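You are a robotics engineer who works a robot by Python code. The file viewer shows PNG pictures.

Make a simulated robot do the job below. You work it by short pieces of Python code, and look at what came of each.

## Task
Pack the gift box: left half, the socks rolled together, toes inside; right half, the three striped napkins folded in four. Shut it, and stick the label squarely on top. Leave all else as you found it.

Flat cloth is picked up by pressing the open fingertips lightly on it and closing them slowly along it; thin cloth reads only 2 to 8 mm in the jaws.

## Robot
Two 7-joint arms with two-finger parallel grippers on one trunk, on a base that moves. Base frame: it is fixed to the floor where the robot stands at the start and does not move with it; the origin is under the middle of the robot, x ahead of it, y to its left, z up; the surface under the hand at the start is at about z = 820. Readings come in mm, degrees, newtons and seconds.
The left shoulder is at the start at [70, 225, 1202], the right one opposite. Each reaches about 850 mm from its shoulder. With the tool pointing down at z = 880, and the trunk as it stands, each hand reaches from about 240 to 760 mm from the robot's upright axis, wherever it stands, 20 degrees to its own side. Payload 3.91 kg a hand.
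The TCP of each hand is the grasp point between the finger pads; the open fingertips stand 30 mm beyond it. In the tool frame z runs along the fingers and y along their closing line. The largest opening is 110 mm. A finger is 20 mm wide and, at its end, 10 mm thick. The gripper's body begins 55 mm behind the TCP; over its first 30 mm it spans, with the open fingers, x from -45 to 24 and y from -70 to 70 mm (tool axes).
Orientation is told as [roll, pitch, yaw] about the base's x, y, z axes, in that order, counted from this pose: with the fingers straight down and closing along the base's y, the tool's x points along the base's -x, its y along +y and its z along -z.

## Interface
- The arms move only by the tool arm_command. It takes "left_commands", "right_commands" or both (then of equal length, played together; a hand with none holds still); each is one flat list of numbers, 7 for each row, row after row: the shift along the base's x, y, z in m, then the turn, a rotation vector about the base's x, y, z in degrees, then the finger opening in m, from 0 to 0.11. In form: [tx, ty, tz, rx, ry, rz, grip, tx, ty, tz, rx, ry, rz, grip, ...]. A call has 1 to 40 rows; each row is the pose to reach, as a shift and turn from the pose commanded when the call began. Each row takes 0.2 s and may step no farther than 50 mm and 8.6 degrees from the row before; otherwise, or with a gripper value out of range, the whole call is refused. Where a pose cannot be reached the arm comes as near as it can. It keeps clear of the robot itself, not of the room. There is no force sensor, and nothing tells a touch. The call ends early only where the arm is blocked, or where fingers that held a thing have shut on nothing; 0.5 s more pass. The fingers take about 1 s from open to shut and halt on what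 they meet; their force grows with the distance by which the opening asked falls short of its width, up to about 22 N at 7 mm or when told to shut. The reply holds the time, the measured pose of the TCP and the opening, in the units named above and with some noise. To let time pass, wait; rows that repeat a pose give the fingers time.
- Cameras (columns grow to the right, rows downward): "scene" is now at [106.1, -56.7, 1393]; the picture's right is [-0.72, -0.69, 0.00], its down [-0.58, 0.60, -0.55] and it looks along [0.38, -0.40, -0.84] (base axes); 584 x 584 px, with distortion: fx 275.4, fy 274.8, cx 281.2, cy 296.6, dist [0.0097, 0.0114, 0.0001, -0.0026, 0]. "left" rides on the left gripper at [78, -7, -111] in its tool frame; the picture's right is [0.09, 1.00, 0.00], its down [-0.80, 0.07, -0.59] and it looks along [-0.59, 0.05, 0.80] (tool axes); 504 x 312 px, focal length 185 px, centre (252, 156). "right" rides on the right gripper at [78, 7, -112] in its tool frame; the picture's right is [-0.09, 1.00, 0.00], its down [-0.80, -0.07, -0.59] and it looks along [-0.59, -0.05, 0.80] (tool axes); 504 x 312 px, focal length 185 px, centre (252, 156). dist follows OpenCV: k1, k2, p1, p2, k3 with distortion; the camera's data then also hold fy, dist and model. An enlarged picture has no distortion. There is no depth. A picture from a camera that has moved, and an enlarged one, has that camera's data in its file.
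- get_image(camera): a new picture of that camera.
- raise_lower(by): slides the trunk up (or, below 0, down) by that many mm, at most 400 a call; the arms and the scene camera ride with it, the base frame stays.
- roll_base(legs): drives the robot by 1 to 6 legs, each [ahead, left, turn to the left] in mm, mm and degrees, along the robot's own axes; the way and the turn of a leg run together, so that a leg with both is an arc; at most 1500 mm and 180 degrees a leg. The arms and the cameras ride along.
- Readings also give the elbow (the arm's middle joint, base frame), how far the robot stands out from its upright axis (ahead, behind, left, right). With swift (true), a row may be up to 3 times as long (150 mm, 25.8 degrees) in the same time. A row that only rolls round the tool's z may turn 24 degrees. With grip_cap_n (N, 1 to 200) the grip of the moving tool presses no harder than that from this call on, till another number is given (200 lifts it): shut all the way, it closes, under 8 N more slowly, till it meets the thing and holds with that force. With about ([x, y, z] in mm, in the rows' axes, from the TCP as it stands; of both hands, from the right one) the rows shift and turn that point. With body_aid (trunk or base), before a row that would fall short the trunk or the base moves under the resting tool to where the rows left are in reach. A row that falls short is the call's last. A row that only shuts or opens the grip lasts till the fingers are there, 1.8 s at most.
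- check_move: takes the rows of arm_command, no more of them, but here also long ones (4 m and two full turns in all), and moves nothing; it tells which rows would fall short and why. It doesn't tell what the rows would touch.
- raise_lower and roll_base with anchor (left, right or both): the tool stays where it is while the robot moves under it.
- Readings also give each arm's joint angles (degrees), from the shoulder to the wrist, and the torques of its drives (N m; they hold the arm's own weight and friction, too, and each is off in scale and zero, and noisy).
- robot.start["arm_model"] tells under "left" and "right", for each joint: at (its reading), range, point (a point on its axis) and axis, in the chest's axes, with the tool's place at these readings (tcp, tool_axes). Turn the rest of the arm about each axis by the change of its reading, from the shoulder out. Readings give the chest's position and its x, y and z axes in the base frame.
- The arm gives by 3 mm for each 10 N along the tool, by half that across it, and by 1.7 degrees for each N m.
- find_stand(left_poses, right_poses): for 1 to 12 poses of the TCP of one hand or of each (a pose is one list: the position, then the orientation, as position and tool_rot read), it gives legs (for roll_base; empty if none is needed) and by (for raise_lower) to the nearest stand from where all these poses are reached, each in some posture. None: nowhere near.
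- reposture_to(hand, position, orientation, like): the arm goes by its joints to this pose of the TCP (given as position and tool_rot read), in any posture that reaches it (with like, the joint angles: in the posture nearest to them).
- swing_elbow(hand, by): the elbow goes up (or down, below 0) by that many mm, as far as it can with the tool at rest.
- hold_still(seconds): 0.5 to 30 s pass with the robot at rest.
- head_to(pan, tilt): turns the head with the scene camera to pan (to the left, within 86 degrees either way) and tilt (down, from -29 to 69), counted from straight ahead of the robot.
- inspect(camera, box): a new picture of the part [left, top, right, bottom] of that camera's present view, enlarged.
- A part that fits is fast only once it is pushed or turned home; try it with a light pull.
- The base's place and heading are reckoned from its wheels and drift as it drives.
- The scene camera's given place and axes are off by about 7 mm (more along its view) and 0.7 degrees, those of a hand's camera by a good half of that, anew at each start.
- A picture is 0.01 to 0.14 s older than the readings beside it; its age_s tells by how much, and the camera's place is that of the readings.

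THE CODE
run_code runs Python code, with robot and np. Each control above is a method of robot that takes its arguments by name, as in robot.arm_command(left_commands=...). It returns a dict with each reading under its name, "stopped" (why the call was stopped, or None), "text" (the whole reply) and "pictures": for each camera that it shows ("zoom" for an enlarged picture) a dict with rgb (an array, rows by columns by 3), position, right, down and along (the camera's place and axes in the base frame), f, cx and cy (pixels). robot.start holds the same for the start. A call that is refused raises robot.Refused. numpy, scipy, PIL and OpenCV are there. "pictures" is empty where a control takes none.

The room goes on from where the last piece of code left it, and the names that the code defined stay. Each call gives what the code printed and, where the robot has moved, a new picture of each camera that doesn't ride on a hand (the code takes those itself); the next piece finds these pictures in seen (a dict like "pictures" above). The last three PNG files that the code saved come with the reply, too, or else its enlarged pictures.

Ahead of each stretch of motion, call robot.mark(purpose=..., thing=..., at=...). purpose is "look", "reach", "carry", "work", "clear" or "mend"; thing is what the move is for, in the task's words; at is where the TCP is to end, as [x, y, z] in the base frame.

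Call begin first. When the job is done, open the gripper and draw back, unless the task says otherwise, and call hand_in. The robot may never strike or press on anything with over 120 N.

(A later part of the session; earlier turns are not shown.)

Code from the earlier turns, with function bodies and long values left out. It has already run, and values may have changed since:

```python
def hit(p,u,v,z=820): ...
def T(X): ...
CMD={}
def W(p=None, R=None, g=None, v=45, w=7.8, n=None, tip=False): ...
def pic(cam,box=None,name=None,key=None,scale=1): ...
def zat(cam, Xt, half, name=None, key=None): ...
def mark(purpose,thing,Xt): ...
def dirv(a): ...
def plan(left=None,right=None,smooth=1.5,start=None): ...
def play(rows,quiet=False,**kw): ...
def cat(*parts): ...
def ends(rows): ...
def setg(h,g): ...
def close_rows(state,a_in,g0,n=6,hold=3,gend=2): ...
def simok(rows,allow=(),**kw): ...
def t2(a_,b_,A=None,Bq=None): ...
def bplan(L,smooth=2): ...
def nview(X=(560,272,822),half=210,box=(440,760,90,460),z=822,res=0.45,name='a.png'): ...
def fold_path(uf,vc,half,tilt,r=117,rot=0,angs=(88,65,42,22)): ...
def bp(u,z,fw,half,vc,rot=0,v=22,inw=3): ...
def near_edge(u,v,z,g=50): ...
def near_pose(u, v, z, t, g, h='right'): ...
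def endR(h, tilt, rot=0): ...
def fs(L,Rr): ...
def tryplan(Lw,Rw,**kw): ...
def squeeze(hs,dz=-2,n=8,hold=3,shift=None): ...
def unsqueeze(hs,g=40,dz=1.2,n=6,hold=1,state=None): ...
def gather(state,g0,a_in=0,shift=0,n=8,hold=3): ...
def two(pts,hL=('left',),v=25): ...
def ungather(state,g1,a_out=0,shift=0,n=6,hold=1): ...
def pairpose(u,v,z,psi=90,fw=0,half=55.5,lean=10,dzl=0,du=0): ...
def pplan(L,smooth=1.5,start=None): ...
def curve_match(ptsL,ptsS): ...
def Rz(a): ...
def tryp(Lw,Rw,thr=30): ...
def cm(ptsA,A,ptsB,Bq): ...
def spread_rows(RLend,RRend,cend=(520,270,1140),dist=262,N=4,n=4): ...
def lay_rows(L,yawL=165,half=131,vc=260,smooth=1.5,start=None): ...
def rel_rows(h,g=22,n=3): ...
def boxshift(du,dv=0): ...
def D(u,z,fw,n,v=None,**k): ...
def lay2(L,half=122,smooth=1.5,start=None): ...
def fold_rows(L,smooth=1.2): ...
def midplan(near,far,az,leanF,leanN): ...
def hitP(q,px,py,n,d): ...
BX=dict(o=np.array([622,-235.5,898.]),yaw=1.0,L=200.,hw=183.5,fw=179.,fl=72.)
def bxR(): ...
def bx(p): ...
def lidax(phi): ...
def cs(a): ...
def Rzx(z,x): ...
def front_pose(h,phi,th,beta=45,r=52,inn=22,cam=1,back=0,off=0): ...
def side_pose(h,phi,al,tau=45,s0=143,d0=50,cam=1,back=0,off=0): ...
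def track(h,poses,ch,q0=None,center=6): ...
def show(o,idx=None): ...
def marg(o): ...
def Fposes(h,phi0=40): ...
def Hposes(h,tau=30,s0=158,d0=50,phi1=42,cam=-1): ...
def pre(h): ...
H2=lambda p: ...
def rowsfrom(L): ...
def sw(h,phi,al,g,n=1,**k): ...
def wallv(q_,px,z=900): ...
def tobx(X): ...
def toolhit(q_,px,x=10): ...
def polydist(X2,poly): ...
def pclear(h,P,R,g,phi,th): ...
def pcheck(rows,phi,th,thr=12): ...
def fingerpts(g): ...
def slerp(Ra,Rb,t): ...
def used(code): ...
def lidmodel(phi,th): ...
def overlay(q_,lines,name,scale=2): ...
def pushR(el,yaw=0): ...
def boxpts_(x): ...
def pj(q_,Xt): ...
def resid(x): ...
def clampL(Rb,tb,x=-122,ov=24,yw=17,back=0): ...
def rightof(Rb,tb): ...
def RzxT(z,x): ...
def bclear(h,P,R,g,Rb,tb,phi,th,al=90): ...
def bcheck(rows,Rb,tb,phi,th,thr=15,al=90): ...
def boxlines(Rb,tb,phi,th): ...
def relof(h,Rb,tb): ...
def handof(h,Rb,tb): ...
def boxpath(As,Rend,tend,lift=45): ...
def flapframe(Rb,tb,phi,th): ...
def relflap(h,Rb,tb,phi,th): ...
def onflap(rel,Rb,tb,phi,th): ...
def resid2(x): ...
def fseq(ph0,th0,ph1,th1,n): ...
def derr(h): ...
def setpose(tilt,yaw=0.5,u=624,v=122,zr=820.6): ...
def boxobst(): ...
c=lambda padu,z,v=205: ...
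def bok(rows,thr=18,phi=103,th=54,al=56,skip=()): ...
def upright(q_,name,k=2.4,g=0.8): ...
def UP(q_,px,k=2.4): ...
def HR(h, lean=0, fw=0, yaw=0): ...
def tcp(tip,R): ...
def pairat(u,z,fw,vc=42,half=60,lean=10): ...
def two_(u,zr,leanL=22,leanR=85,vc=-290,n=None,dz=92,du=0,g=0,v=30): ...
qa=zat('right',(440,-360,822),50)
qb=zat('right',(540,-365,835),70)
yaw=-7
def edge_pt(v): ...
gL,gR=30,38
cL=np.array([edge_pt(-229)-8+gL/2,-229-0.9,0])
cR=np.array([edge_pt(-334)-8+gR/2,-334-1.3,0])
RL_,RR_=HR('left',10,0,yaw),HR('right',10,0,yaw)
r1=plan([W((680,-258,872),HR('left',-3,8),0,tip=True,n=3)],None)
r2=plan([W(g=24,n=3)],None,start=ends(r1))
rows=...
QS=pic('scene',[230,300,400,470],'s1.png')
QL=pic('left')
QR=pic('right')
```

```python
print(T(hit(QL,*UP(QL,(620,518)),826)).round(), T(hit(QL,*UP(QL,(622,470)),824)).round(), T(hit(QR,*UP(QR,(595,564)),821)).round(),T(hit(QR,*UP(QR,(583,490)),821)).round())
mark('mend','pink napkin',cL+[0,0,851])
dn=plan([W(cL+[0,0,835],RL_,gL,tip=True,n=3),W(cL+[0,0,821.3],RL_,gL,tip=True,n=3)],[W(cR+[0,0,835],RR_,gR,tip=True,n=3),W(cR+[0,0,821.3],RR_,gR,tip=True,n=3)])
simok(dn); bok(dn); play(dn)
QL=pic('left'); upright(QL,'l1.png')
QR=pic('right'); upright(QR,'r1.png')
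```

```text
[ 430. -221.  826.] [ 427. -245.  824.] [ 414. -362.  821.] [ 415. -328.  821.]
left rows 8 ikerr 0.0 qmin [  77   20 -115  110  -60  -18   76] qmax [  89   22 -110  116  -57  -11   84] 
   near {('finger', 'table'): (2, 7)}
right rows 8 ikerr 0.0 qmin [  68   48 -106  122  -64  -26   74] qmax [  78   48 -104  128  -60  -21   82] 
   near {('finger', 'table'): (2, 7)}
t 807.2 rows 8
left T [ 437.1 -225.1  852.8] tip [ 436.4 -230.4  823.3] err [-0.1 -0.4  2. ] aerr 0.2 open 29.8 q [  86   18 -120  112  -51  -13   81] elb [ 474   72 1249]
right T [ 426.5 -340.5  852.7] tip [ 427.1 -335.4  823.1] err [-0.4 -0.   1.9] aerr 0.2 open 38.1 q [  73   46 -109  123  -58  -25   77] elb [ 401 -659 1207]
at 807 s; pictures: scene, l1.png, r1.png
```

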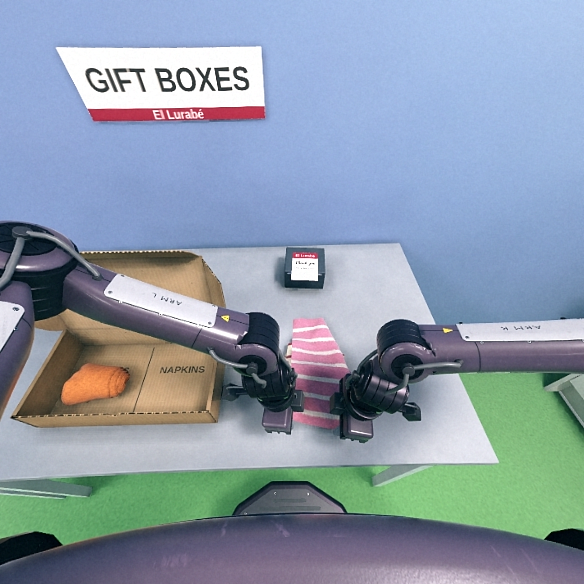

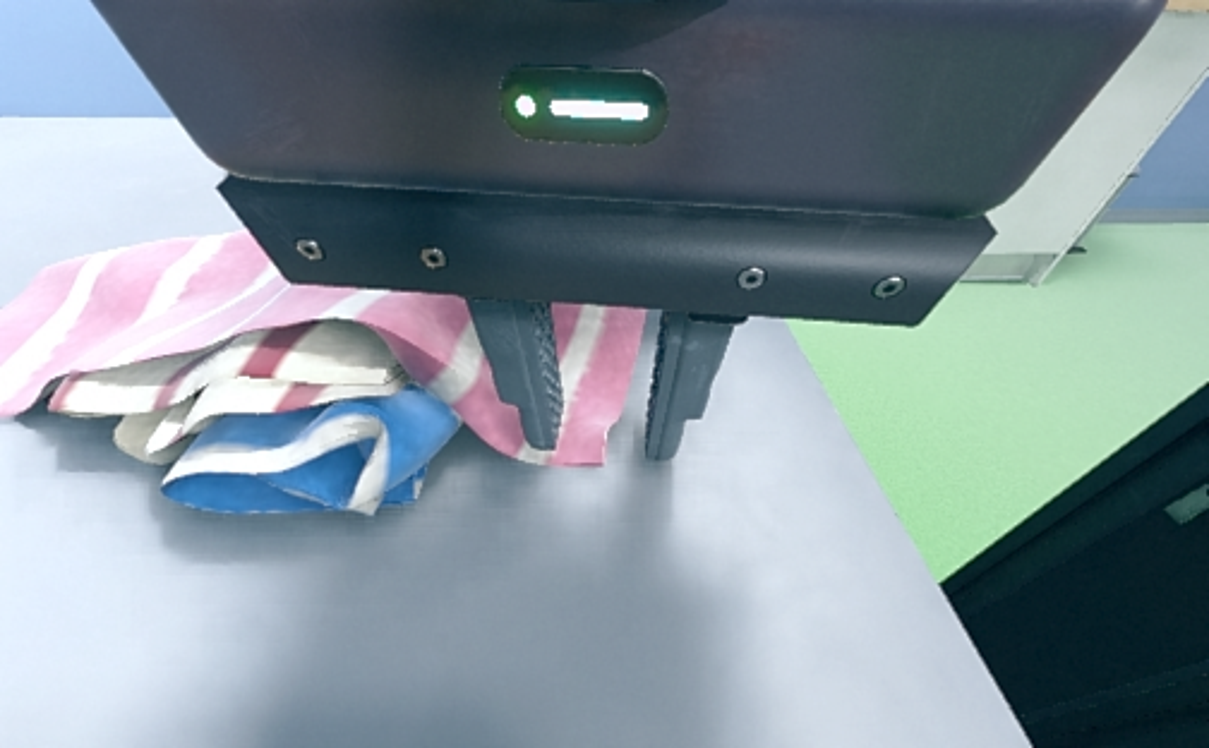

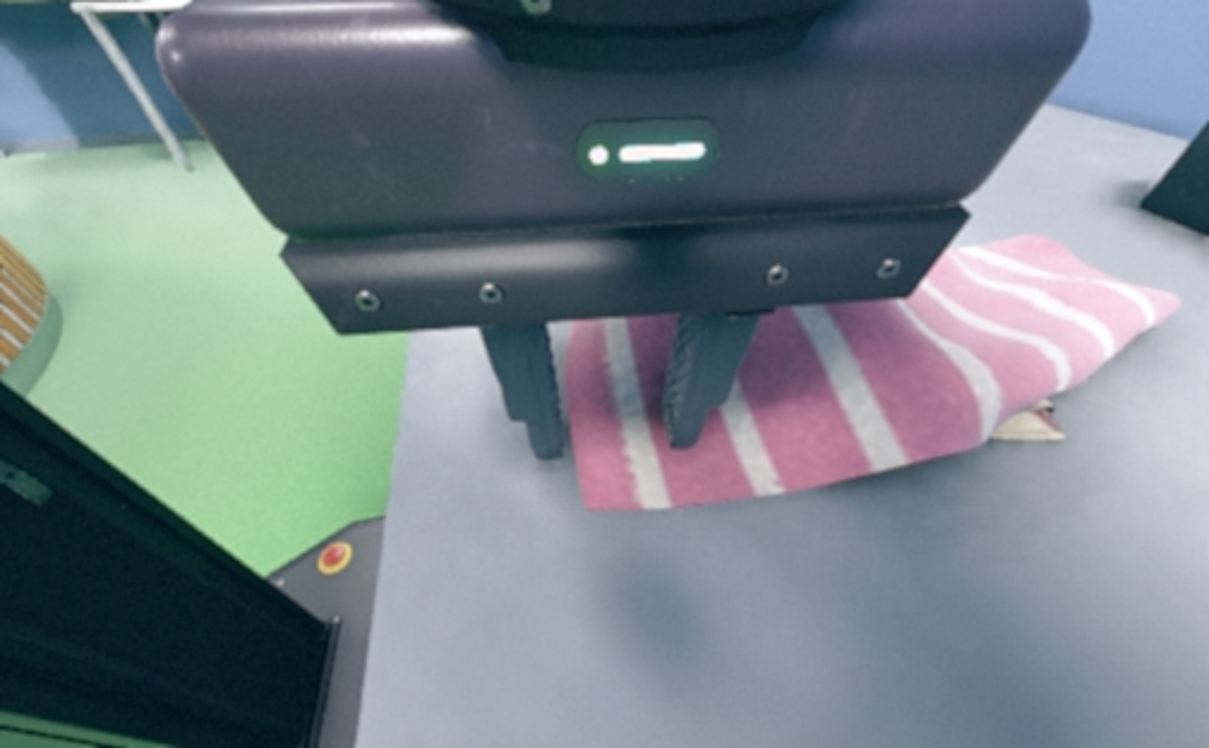

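```python
print(dirv(-7))
cl={'left':close_rows(CMD['left'],-7,gL-4,n=7),'right':close_rows(CMD['right'],-7,gR-8,n=7)}
cl={'left':[(P,R,gL*(1-min(1,(i+1)/7))) for i,(P,R,g) in enumerate(cl['left'])],'right':[(P,R,gR*(1-min(1,(i+1)/7))) for i,(P,R,g) in enumerate(cl['right'])]}
play(cl); setg('left',0); setg('right',0)
tL=T(CMD['left'][0]+30*CMD['left'][1][:,2]); tR=T(CMD['right'][0]+30*CMD['right'][1][:,2]); print(tL,tR)
up=plan([W(tL+[4,0,45],RL_,0,tip=True,n=4)],[W(tR+[4,0,45],RR_,0,tip=True,n=4)])
simok(up); bok(up); play(up)
QL=pic('left'); upright(QL,'l1.png')
QR=pic('right'); upright(QR,'r1.png')
```

```text
[ 0.99 -0.12  0.  ]
t 814.5 rows 10
left T [ 448.4 -227.4  854.4] tip [ 447.6 -232.5  824.9] err [-0.7 -1.2  3.6] aerr 0.2 open 2.8 q [  87   18 -120  110  -52  -11   80] elb [ 474   70 1251]
right T [ 440.8 -342.2  852.7] tip [ 441.5 -336.9  823.2] err [ 0.1 -0.   1.9] aerr 0.3 open 2.2 q [  74   47 -108  121  -58  -23   74] elb [ 402 -660 1209]
[ 448.42 -231.36  821.3 ] [ 441.37 -337.01  821.3 ]
left rows 6 ikerr 0.0 qmin [  84   19 -118  109  -62  -12   78] qmax [  85   22 -109  113  -54  -11   80] 
   near {('finger', 'table'): (5, 0)}
right rows 6 ikerr 0.0 qmin [  73   47 -107  120  -66  -22   74] qmax [  77   48 -103  125  -59  -19   79] 
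   near {('finger', 'table'): (5, 0)}
t 816.0 rows 6
left T [ 452.9 -226.6  896.4] tip [ 452.2 -231.7  866.9] err [-0.1 -0.4  0.6] aerr 0.2 open 1.9 q [  91   20 -116  114  -56   -8   83] elb [ 474   80 1275]
right T [ 444.9 -342.5  896.5] tip [ 445.6 -337.3  867. ] err [ 0.1 -0.3  0.7] aerr 0.1 open 2.2 q [  79   48 -106  126  -64  -19   81] elb [ 404 -663 1232]
at 816 s; pictures: scene, l1.png, r1.png
```

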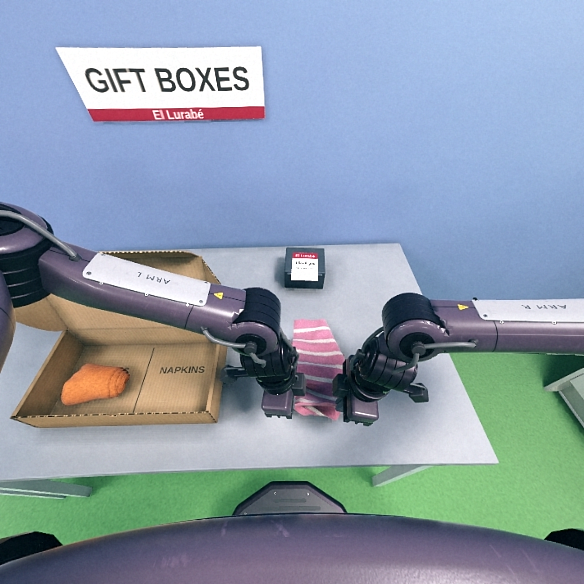

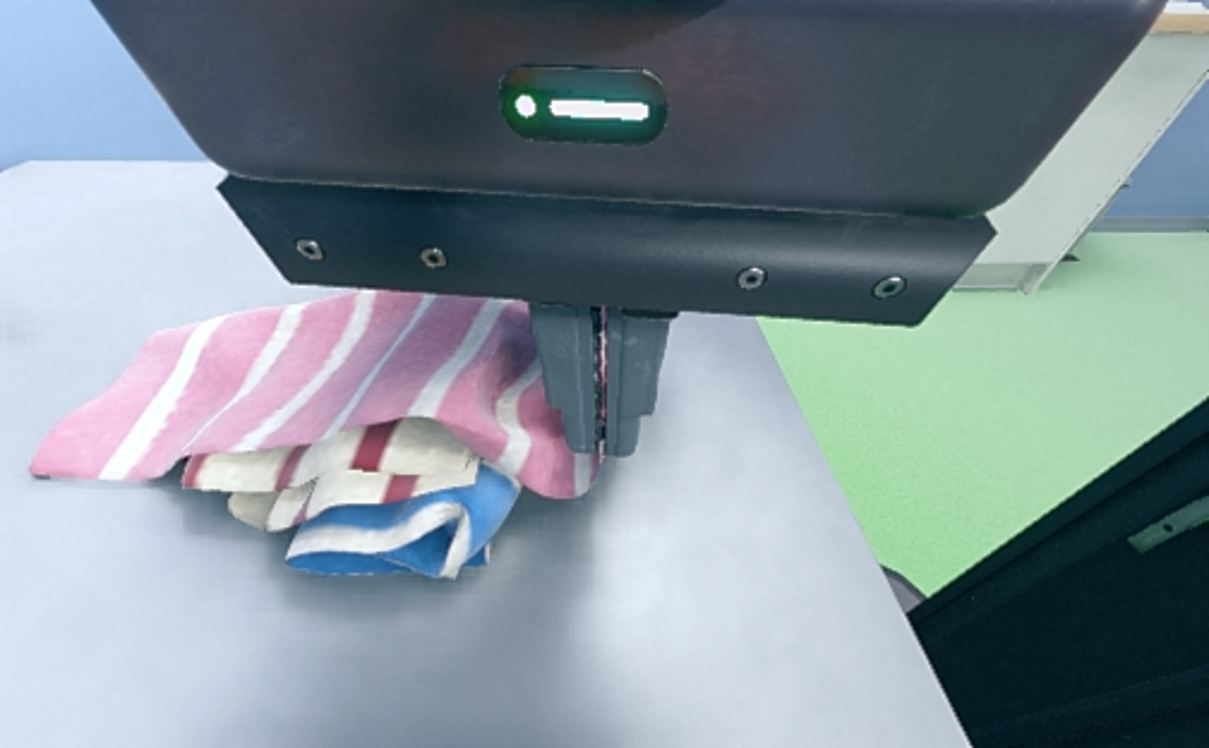

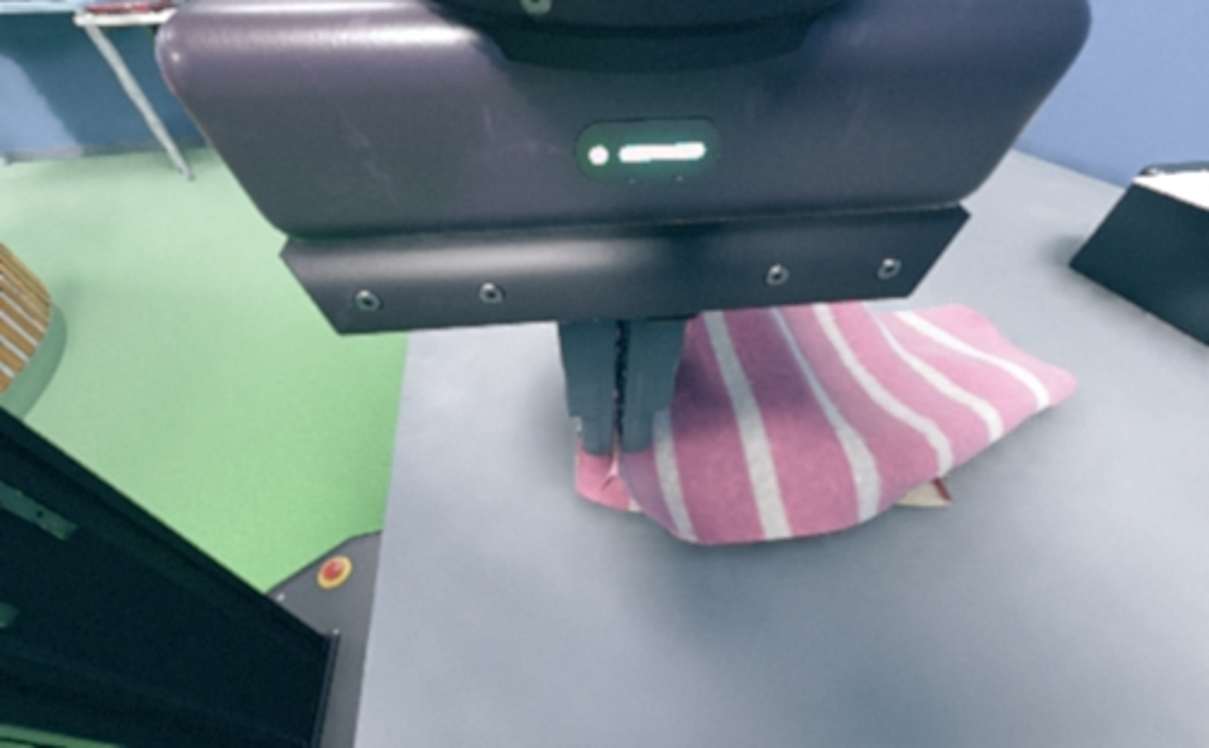

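```python
qa=zat('right',(445,-345,850),35); upright(qa,'r2.png',k=2)
qb=zat('scene',(440,-290,850),70,'s2.png')
qc=zat('left',(452,-228,860),35); upright(qc,'l2.png',k=2)
```

```text
at 816 s; pictures: r2.png, s2.png, l2.png
```

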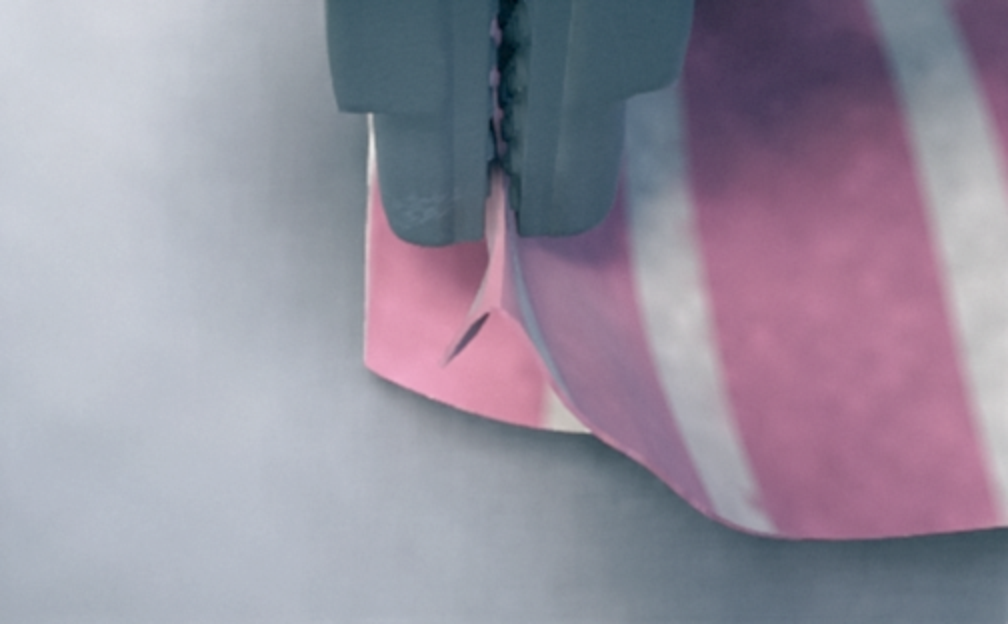

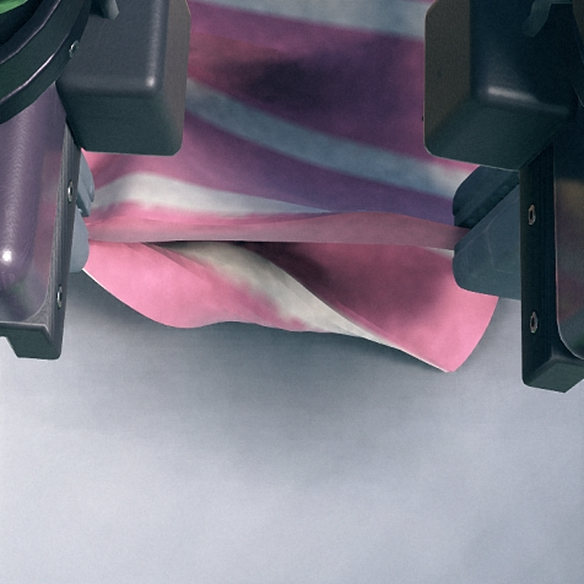

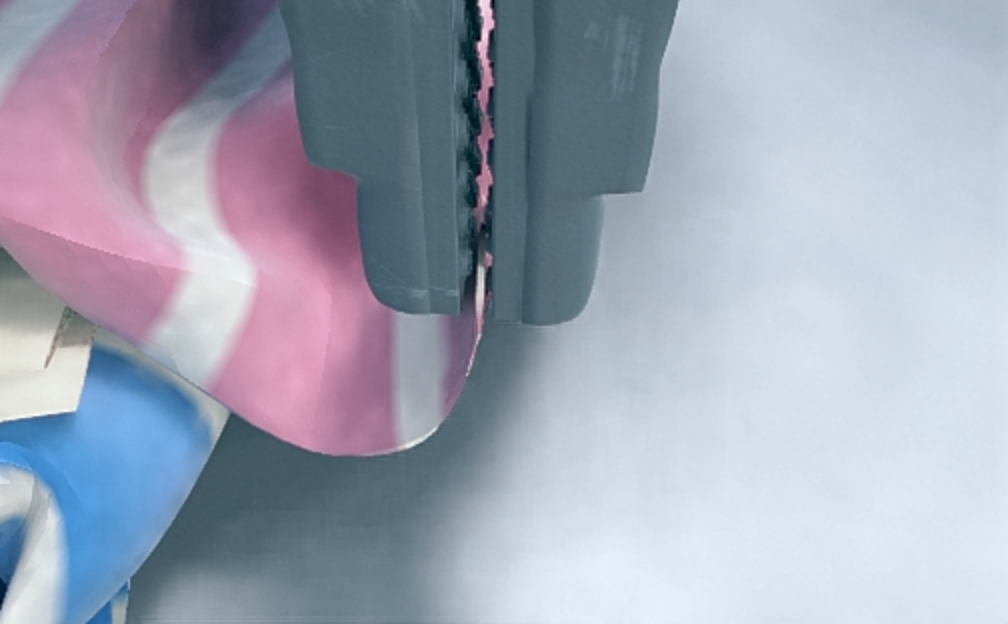

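```python
mark('mend','pink napkin',(420,-340,950))
tL=T(CMD['left'][0]+30*CMD['left'][1][:,2]); tR=T(CMD['right'][0]+30*CMD['right'][1][:,2])
up=plan([W(tL+[-2,0,35],RL_,0,tip=True,n=3),W(tL+[-18,2,52],RL_,0,tip=True,n=3)],[W(tR+[-2,0,35],RR_,0,tip=True,n=3),W(tR+[-18,2,52],RR_,0,tip=True,n=3)])
simok(up); bok(up); play(up)
QR=pic('right'); upright(QR,'r1.png')
QS=zat('scene',(440,-290,860),90,'s2.png')
QL=pic('left'); upright(QL,'l1.png')
```

```text
left rows 8 ikerr 0.0 qmin [  90   20 -114  114  -64   -8   83] qmax [  94   22 -109  121  -58   -5   89] 
   near {}
right rows 8 ikerr 0.0 qmin [  79   48 -106  126  -68  -18   81] qmax [  89   49 -104  134  -64  -12   90] 
   near {}
t 818.1 rows 8
left T [ 435.8 -224.7  948.1] tip [ 435.1 -229.8  918.6] err [ 0.7 -0.5  0.3] aerr 0.2 open 1.9 q [  98   22 -111  123  -61   -4   91] elb [ 469   88 1306]
right T [ 426.8 -340.4  948.3] tip [ 427.4 -335.2  918.8] err [ 0.  -0.2  0.5] aerr 0.1 open 2.2 q [  86   49 -101  135  -72  -13   91] elb [ 403 -668 1253]
at 818 s; pictures: scene, r1.png, s2.png, l1.png
```

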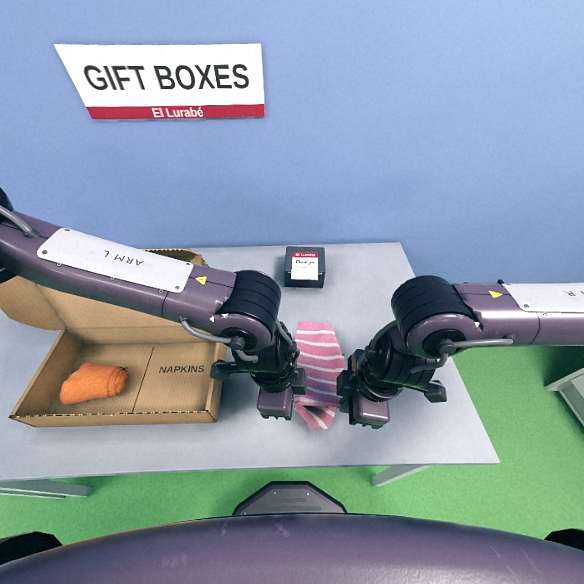

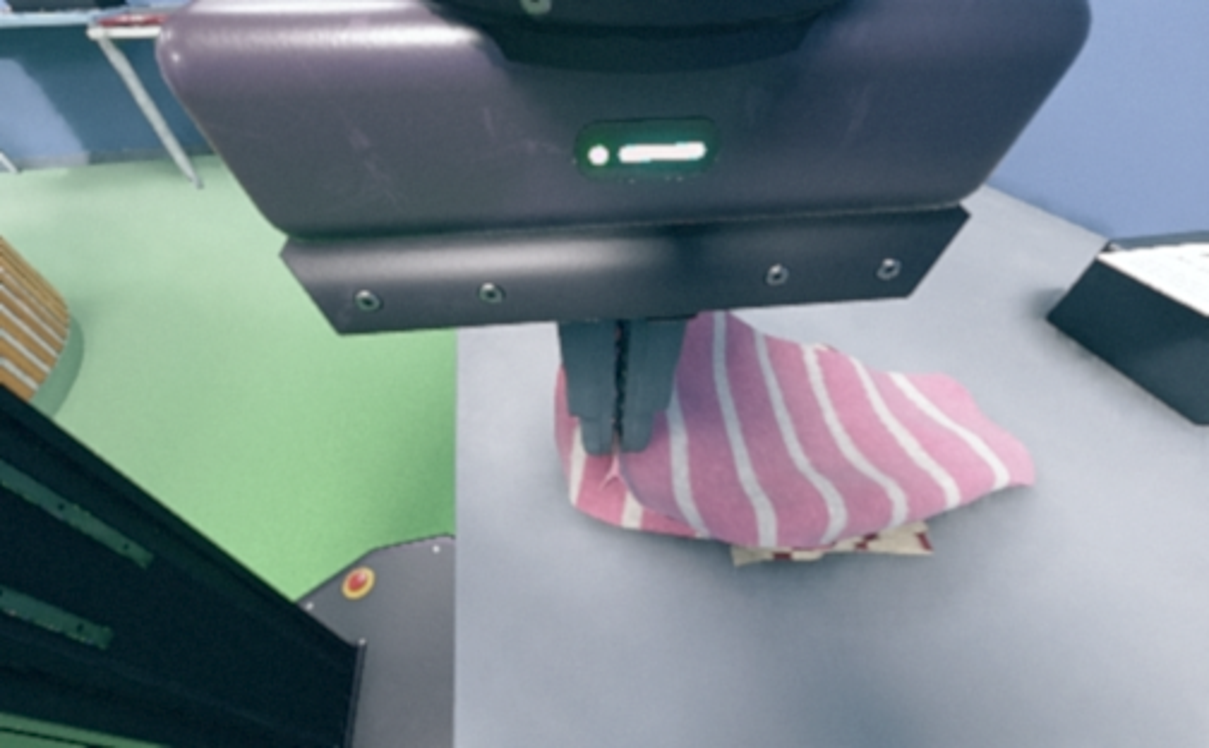

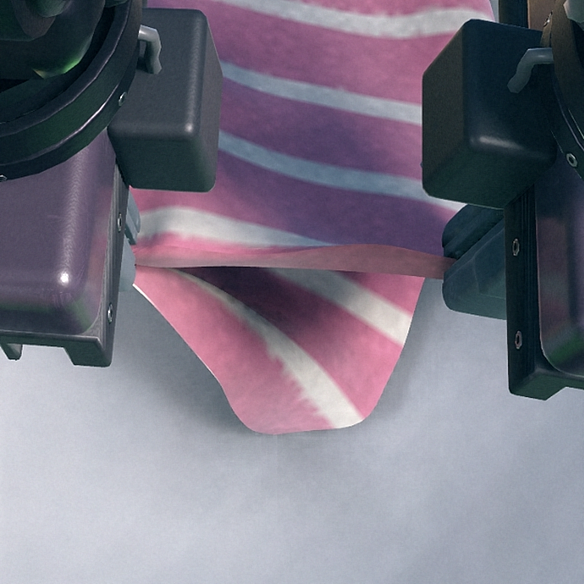

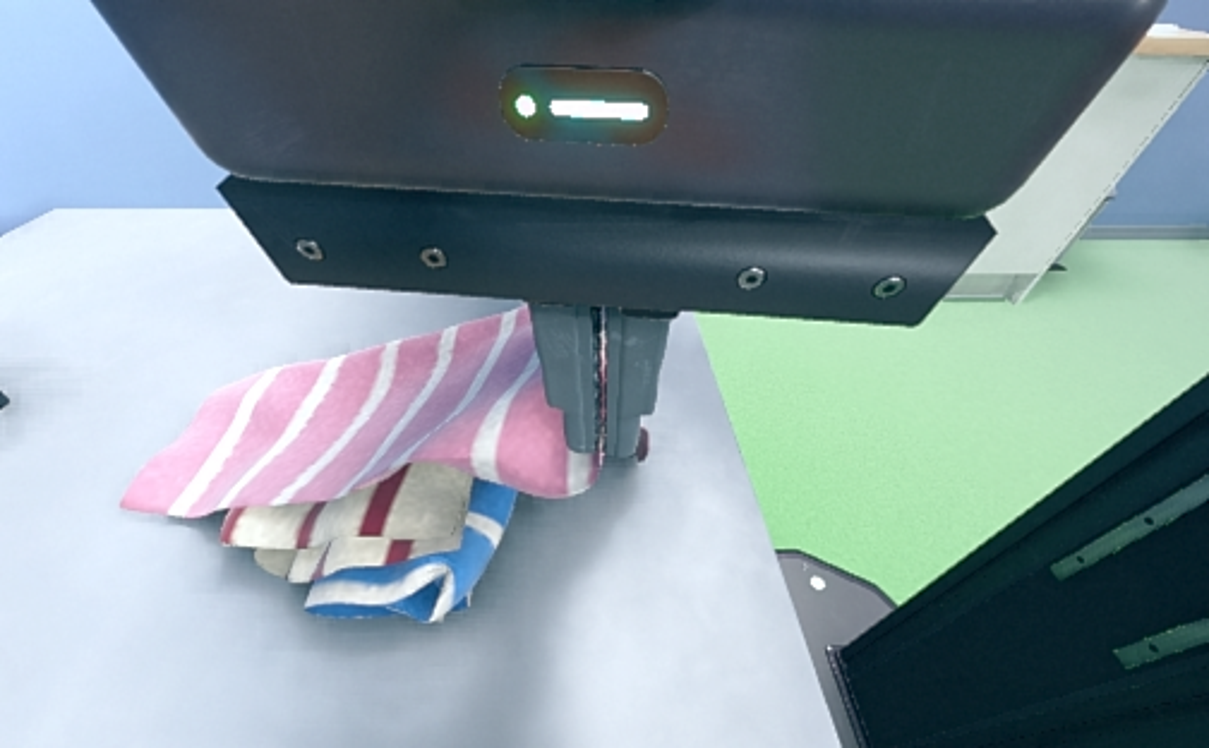

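```python
tL=T(CMD['left'][0]+30*CMD['left'][1][:,2]); tR=T(CMD['right'][0]+30*CMD['right'][1][:,2])
up=plan([W(tL+[-4,-4,35],RL_,0,tip=True,n=3),W(tL+[-22,-45,48],RL_,0,tip=True,n=4)],[W(tR+[-4,-4,35],RR_,0,tip=True,n=3),W(tR+[-22,-45,48],RR_,0,tip=True,n=4)])
simok(up); bok(up); play(up)
QR=pic('right'); upright(QR,'r1.png')
QS=zat('scene',(430,-320,880),100,'s2.png')
QL=pic('left'); upright(QL,'l1.png')
```

```text
left rows 9 ikerr 0.0 qmin [  98   12 -111  122  -63   -3   91] qmax [ 105   22 -105  125  -61    3  102] 
   near {}
right rows 9 ikerr 9.1 qmin [  80   49 -105  135  -82  -12   87] qmax [ 98  61 -85 142 -70  -3  94] 
   near {}
t 820.5 rows 9
left T [ 413.4 -269.7  996.3] tip [ 412.7 -274.8  966.8] err [ 0.4 -0.5  0.5] aerr 0.2 open 1.9 q [ 101   13 -103  123  -65    1  101] elb [ 476   47 1330]
right T [ 406.3 -384.8  996.1] tip [ 407.  -379.7  966.6] err [1.6 0.4 0.3] aerr 0.1 open 2.2 q [ 76  62 -80 144 -84  -6  89] elb [ 348 -710 1241]
at 821 s; pictures: scene, r1.png, s2.png, l1.png
```

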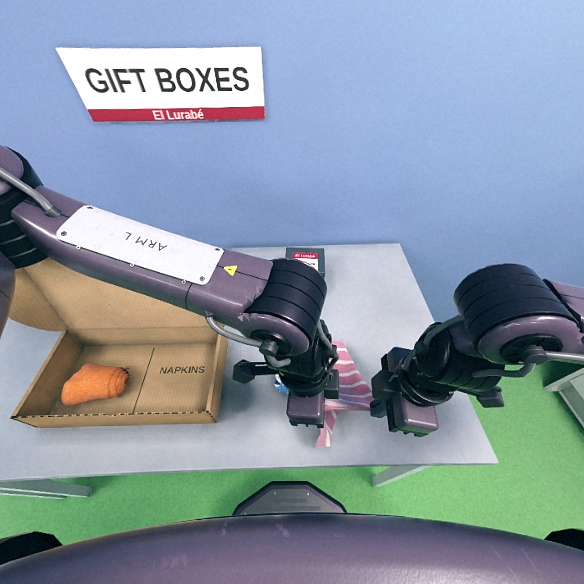

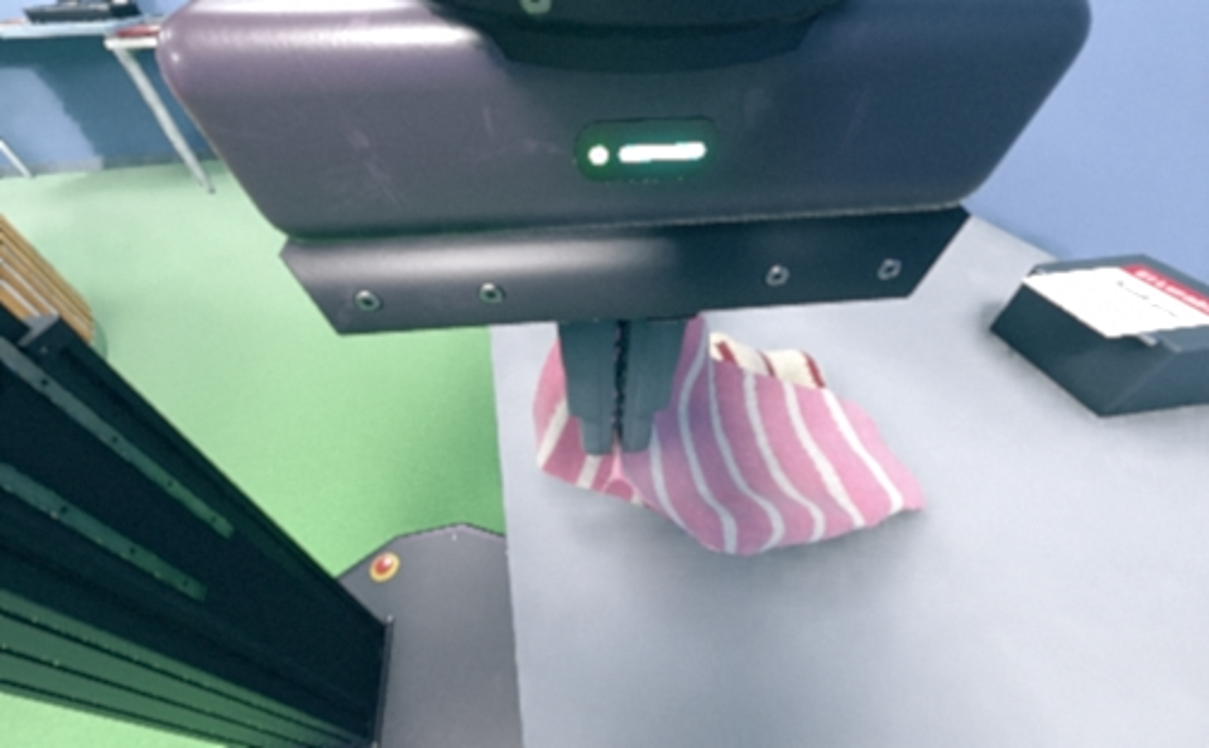

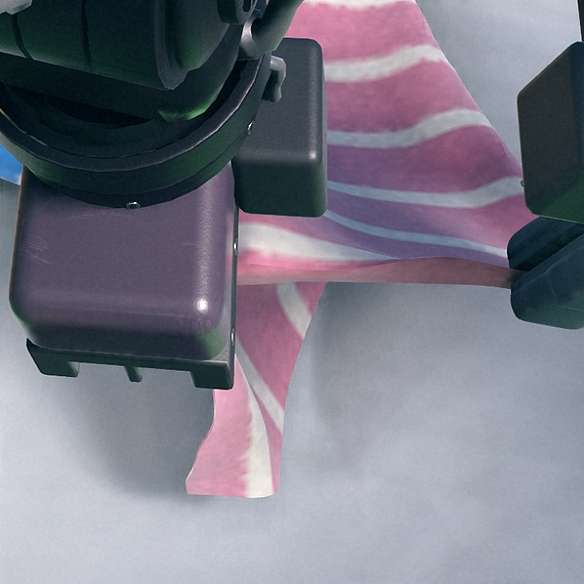

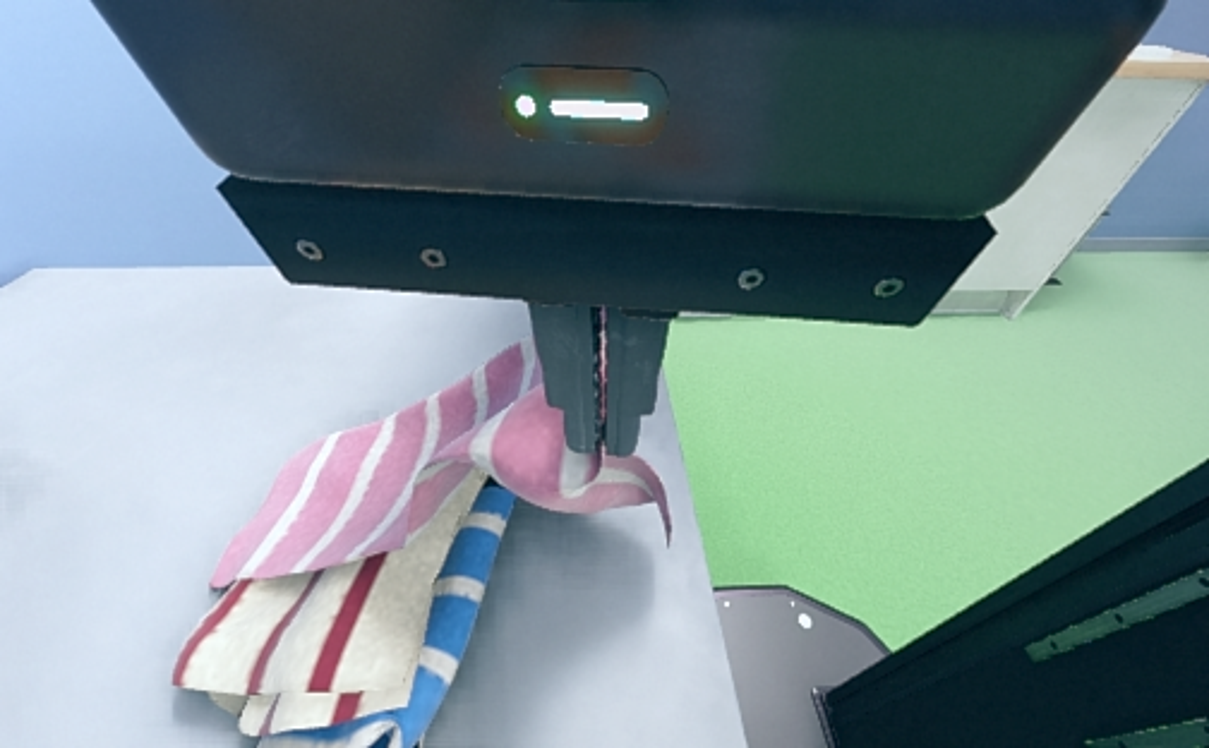

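```python
print('corner',t2(UP(QL,(668,546)),(187,492),QL,QS))
print('stripe1 edge',t2(UP(QR,(540,466)),(262,496),QR,QS))
print('stripe2 edge',t2(UP(QR,(585,486)),(285,425),QR,QS))
print('stripe3 edge',t2(UP(QR,(640,502)),(306,330),QR,QS))
q=pic('scene',[260,320,400,460],'s1.png')
qa=zat('left',(420,-290,880),80); upright(qa,'l2.png',k=2)
qa=zat('right',(430,-320,880),80); upright(qa,'r2.png',k=2)
```

```text
corner (array([ 374.9, -283.1,  856.2]), [1.5, 1.5])
stripe1 edge (array([ 374.3, -307.2,  851.5]), [0.8, 0.8])
stripe2 edge (array([ 400.4, -319.5,  837. ]), [1.8, 1.8])
stripe3 edge (array([ 435.1, -332.8,  826.2]), [1.8, 1.8])
at 821 s; pictures: s1.png, l2.png, r2.png
```

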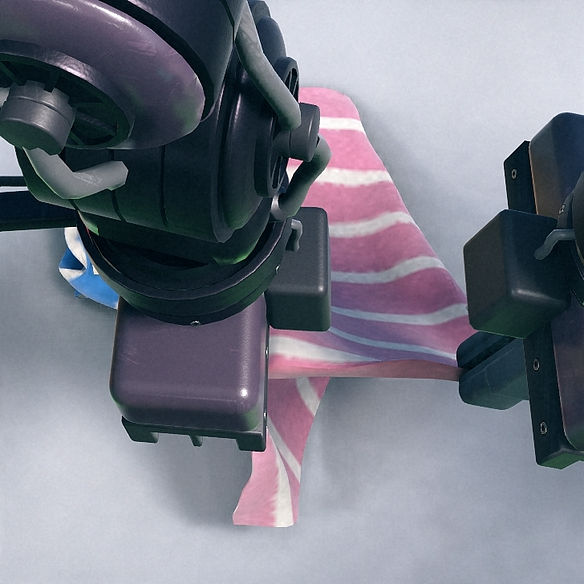

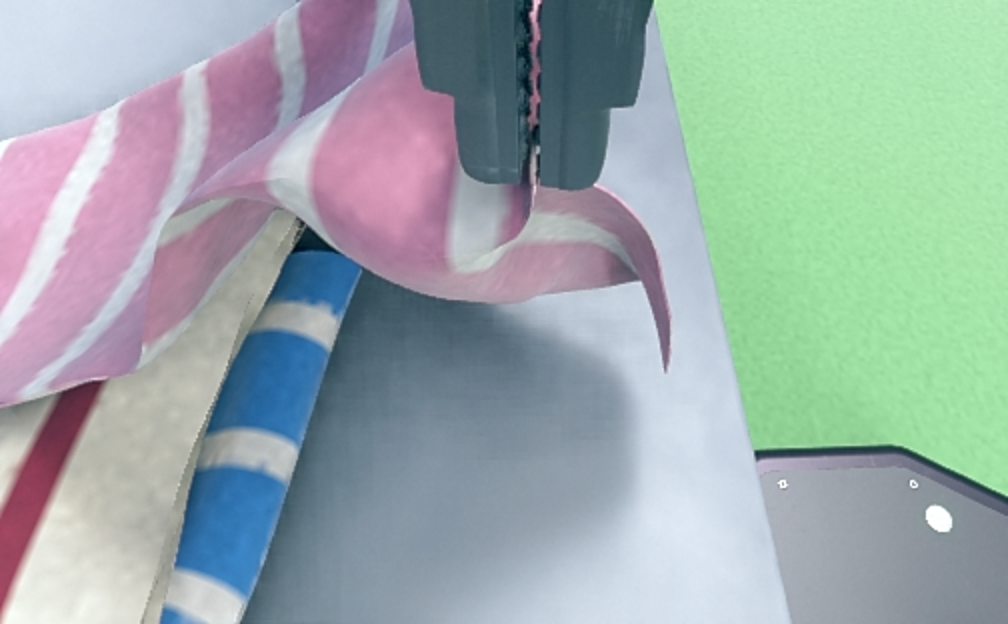

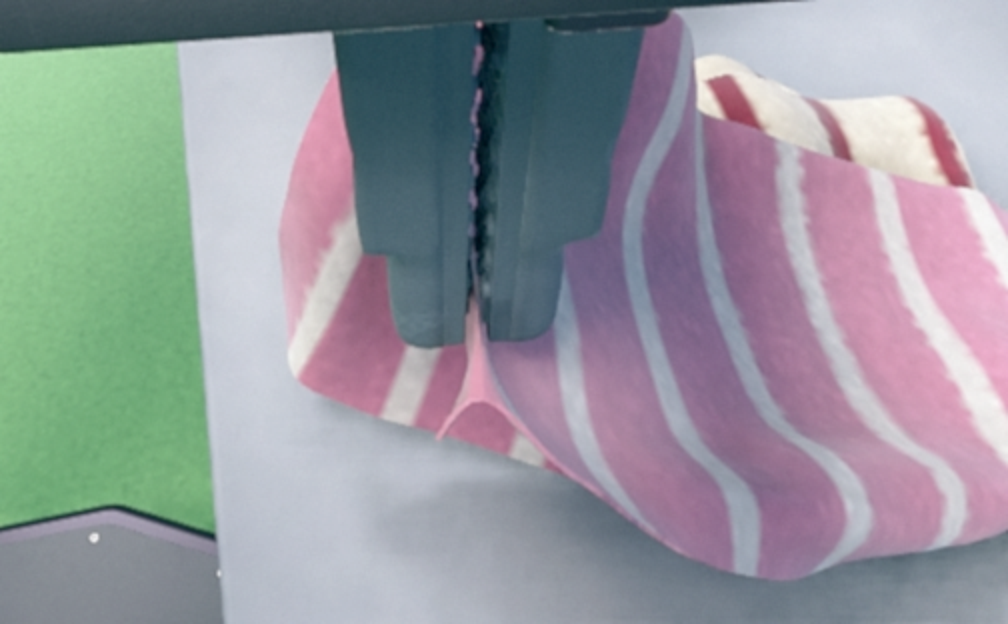

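```python
dLR=T(CMD['right'][0]+30*CMD['right'][1][:,2])-T(CMD['left'][0]+30*CMD['left'][1][:,2]); print(dLR)
def both(pL,n,d=None): 
    d=dLR if d is None else d
    return W(np.array(pL,float),RL_,0,tip=True,n=n),W(np.array(pL,float)+d,RR_,0,tip=True,n=n)
mark('mend','pink napkin',(436,-235,935))
L=[both((432,-335,974),4),both((430,-325,945),3),both((432,-280,918),4),both((436,-240,905),4)]
rows=plan([a for a,b in L],[b for a,b in L])
simok(rows); bok(rows); play(rows)
QR=pic('right'); upright(QR,'r1.png')
QS=zat('scene',(430,-300,860),100,'s2.png')
QL=pic('left'); upright(QL,'l1.png')
```

```text
[  -7.05 -105.64    0.  ]
left rows 17 ikerr 0.0 qmin [  95    2 -112  110  -64   -6   90] qmax [ 104   19 -104  121  -59    6  102] 
   near {}
right rows 17 ikerr 7.1 qmin [  75   51 -105  133  -82  -15   72] qmax [ 85  76 -78 142 -68  -1  86] 
   near {}
t 824.5 rows 17
left T [ 436.3 -235.5  935.4] tip [ 435.5 -240.7  905.9] err [-0.4 -0.7  0.9] aerr 0.2 open 1.9 q [  97   18 -113  120  -59   -5   91] elb [ 473   74 1303]
right T [ 428.2 -350.6  934.8] tip [ 428.9 -345.4  905.3] err [-0.1  0.2  0.3] aerr 0.1 open 2.2 q [ 78  52 -97 133 -73 -16  86] elb [ 389 -677 1233]
at 825 s; pictures: scene, r1.png, s2.png, l1.png
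```

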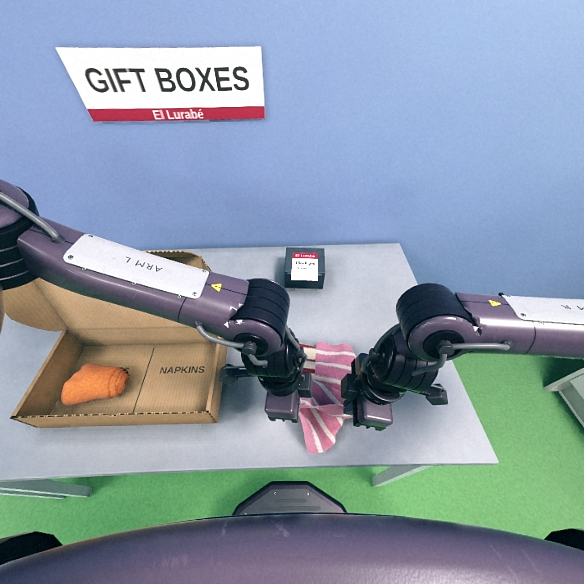

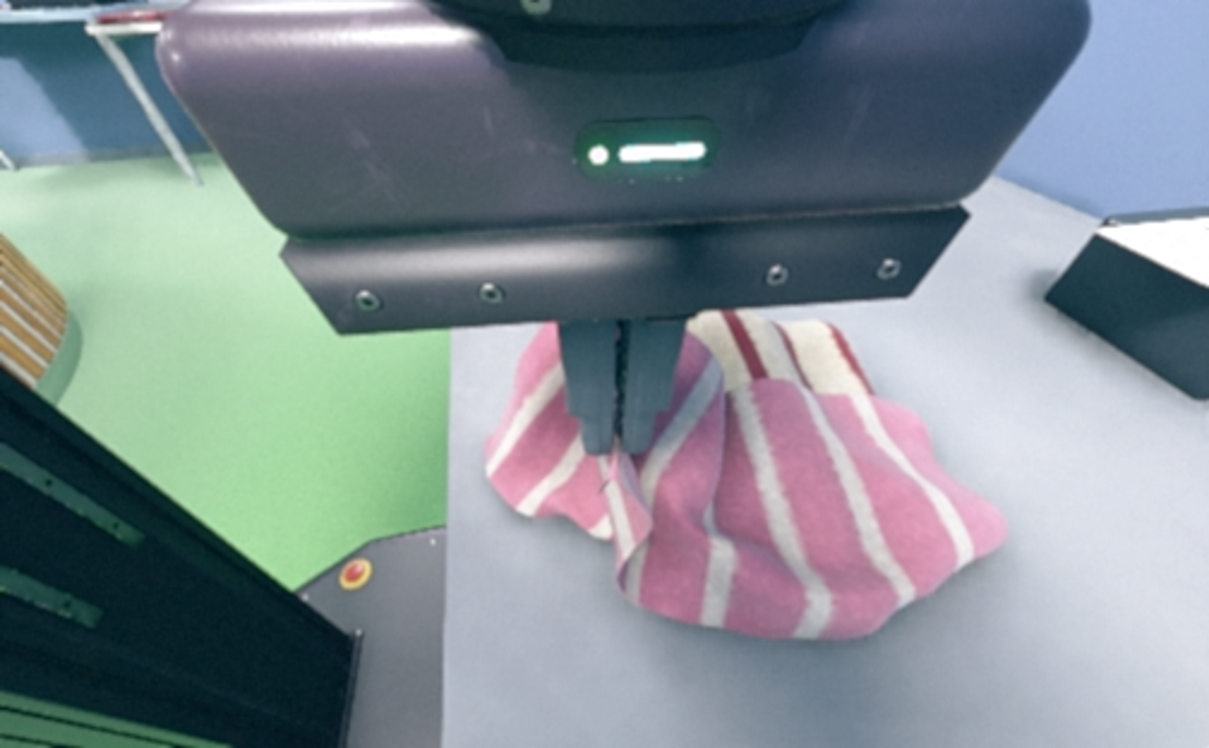

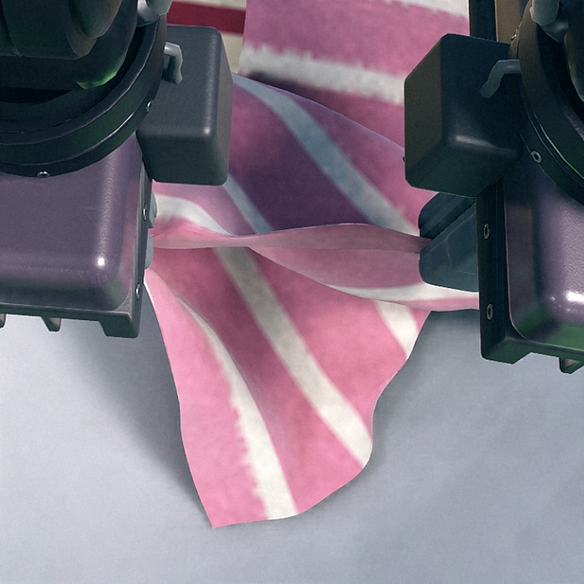

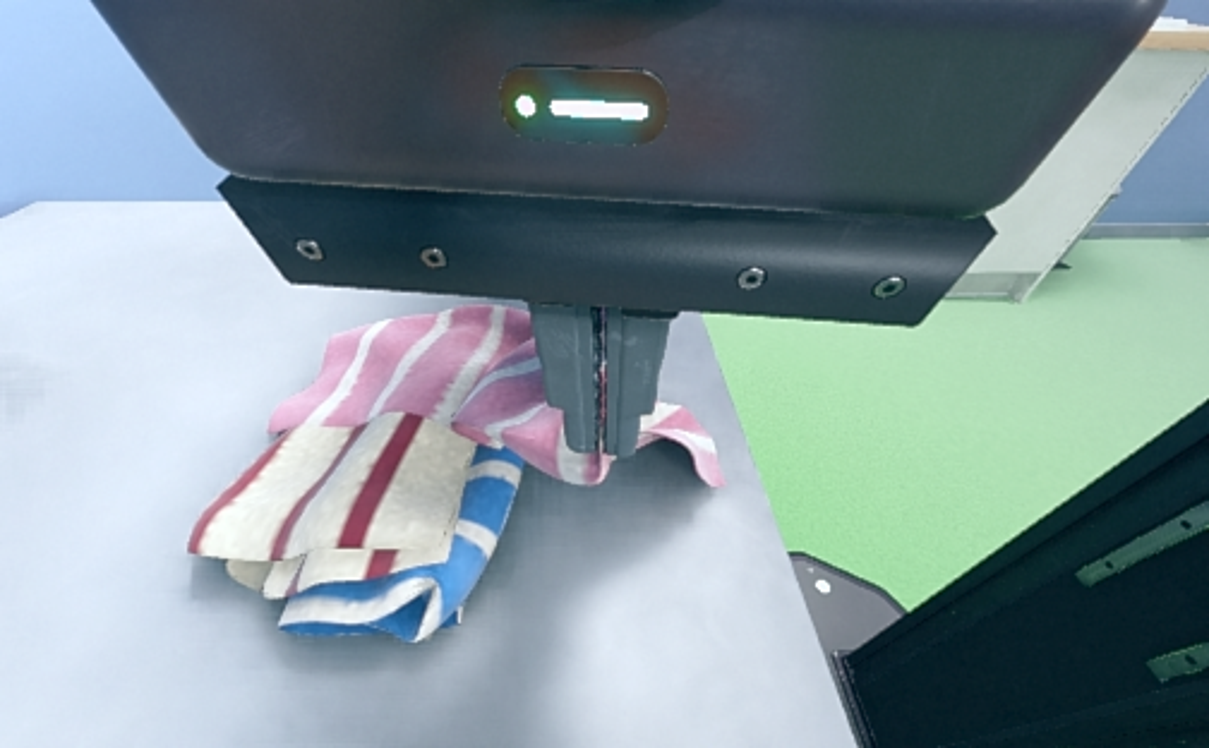

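```python
print('corner',t2(UP(QL,(722,486)),(213,527),QL,QS))
y2=-15
RL2,RR2=HR('left',10,0,y2),HR('right',10,0,y2)
mark('mend','pink napkin',(432,-140,865))
rows=plan([W((438,-195,878),HR('left',10,0,-11),0,tip=True,n=4),W((434,-145,838),RL2,0,tip=True,n=5)],
          [W((422,-299,895),HR('right',10,0,-11),0,tip=True,n=4),W((408,-245,878),HR('right',16,0,y2),0,tip=True,n=5)])
simok(rows); 
for i,(P,R,g) in enumerate(rows['left']): print(i,min((round(v),k) for k,v in bclear('left',P,R,g,bxR(),BX['o'],103,54,56).items() if k[1]!='table'))
print(np.linalg.norm(np.array([434,-145,838])-[408,-245,878]))
```

```text
corner (array([ 367.3, -272.2,  816. ]), [1.4, 1.4])
left rows 11 ikerr 0.0 qmin [  80   19 -114  119  -60  -15   59] qmax [  95   39 -111  120  -59   -6   89] 
   near {('finger', 'table'): (18, 10)}
right rows 11 ikerr 0.0 qmin [  78   33 -106  128  -71  -26   86] qmax [ 83  51 -99 133 -62 -16 103] 
   near {}
0 (122, ('cam', 'wF'))
1 (113, ('cam', 'wF'))
2 (104, ('cam', 'wF'))
3 (95, ('cam', 'wF'))
4 (86, ('cam', 'wF'))
5 (79, ('cam', 'wF'))
6 (71, ('cam', 'wF'))
7 (63, ('cam', 'wR'))
8 (54, ('body', 'wF'))
9 (43, ('body', 'wF'))
10 (39, ('body', 'wF'))
110.79711187571633
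at 825 s; pictures: scene
```

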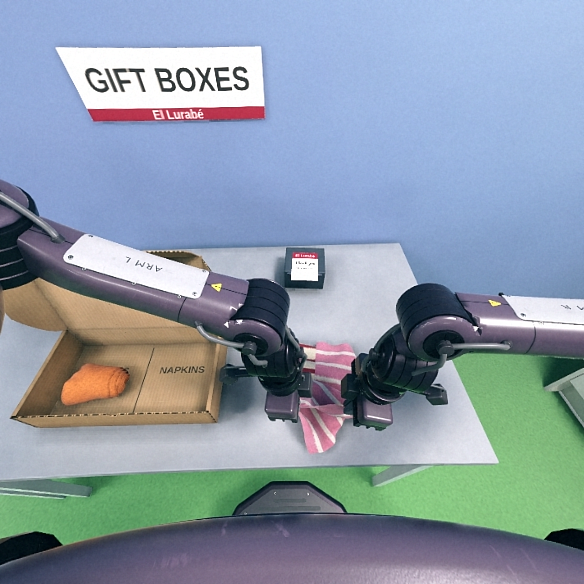

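```python
rows=plan([W((438,-195,878),HR('left',10,0,-11),0,tip=True,n=4),W((434,-145,838),RL2,0,tip=True,n=5)],
          [W((422,-297,895),HR('right',12,0,-11),0,tip=True,n=4),W((409,-239,876),HR('right',16,0,y2),0,tip=True,n=5)])
simok(rows); bok(rows); play(rows)
QR=pic('right'); upright(QR,'r1.png')
QS=zat('scene',(430,-230,860),120,'s2.png')
QL=pic('left'); upright(QL,'l1.png')
```

```text
left rows 11 ikerr 0.0 qmin [  80   19 -114  119  -60  -15   59] qmax [  95   39 -111  120  -59   -6   89] 
   near {('finger', 'table'): (18, 10)}
right rows 11 ikerr 0.0 qmin [  77   32 -105  127  -71  -27   86] qmax [ 81  51 -99 133 -62 -16 103] 
   near {}
t 827.2 rows 11
left T [ 434.8 -139.7  868.3] tip [ 433.5 -144.9  838.8] err [-0.6  0.2  0.8] aerr 0.2 open 1.9 q [  92   35 -125  122  -50  -12   64] elb [ 440  153 1274]
right T [ 407.7 -245.7  904.4] tip [ 409.7 -237.7  875.6] err [ 0.8  1.3 -0.4] aerr 0.2 open 2.2 q [ 71  33 -99 127 -67 -29 102] elb [ 439 -600 1188]
at 827 s; pictures: scene, r1.png, s2.png, l1.png
```

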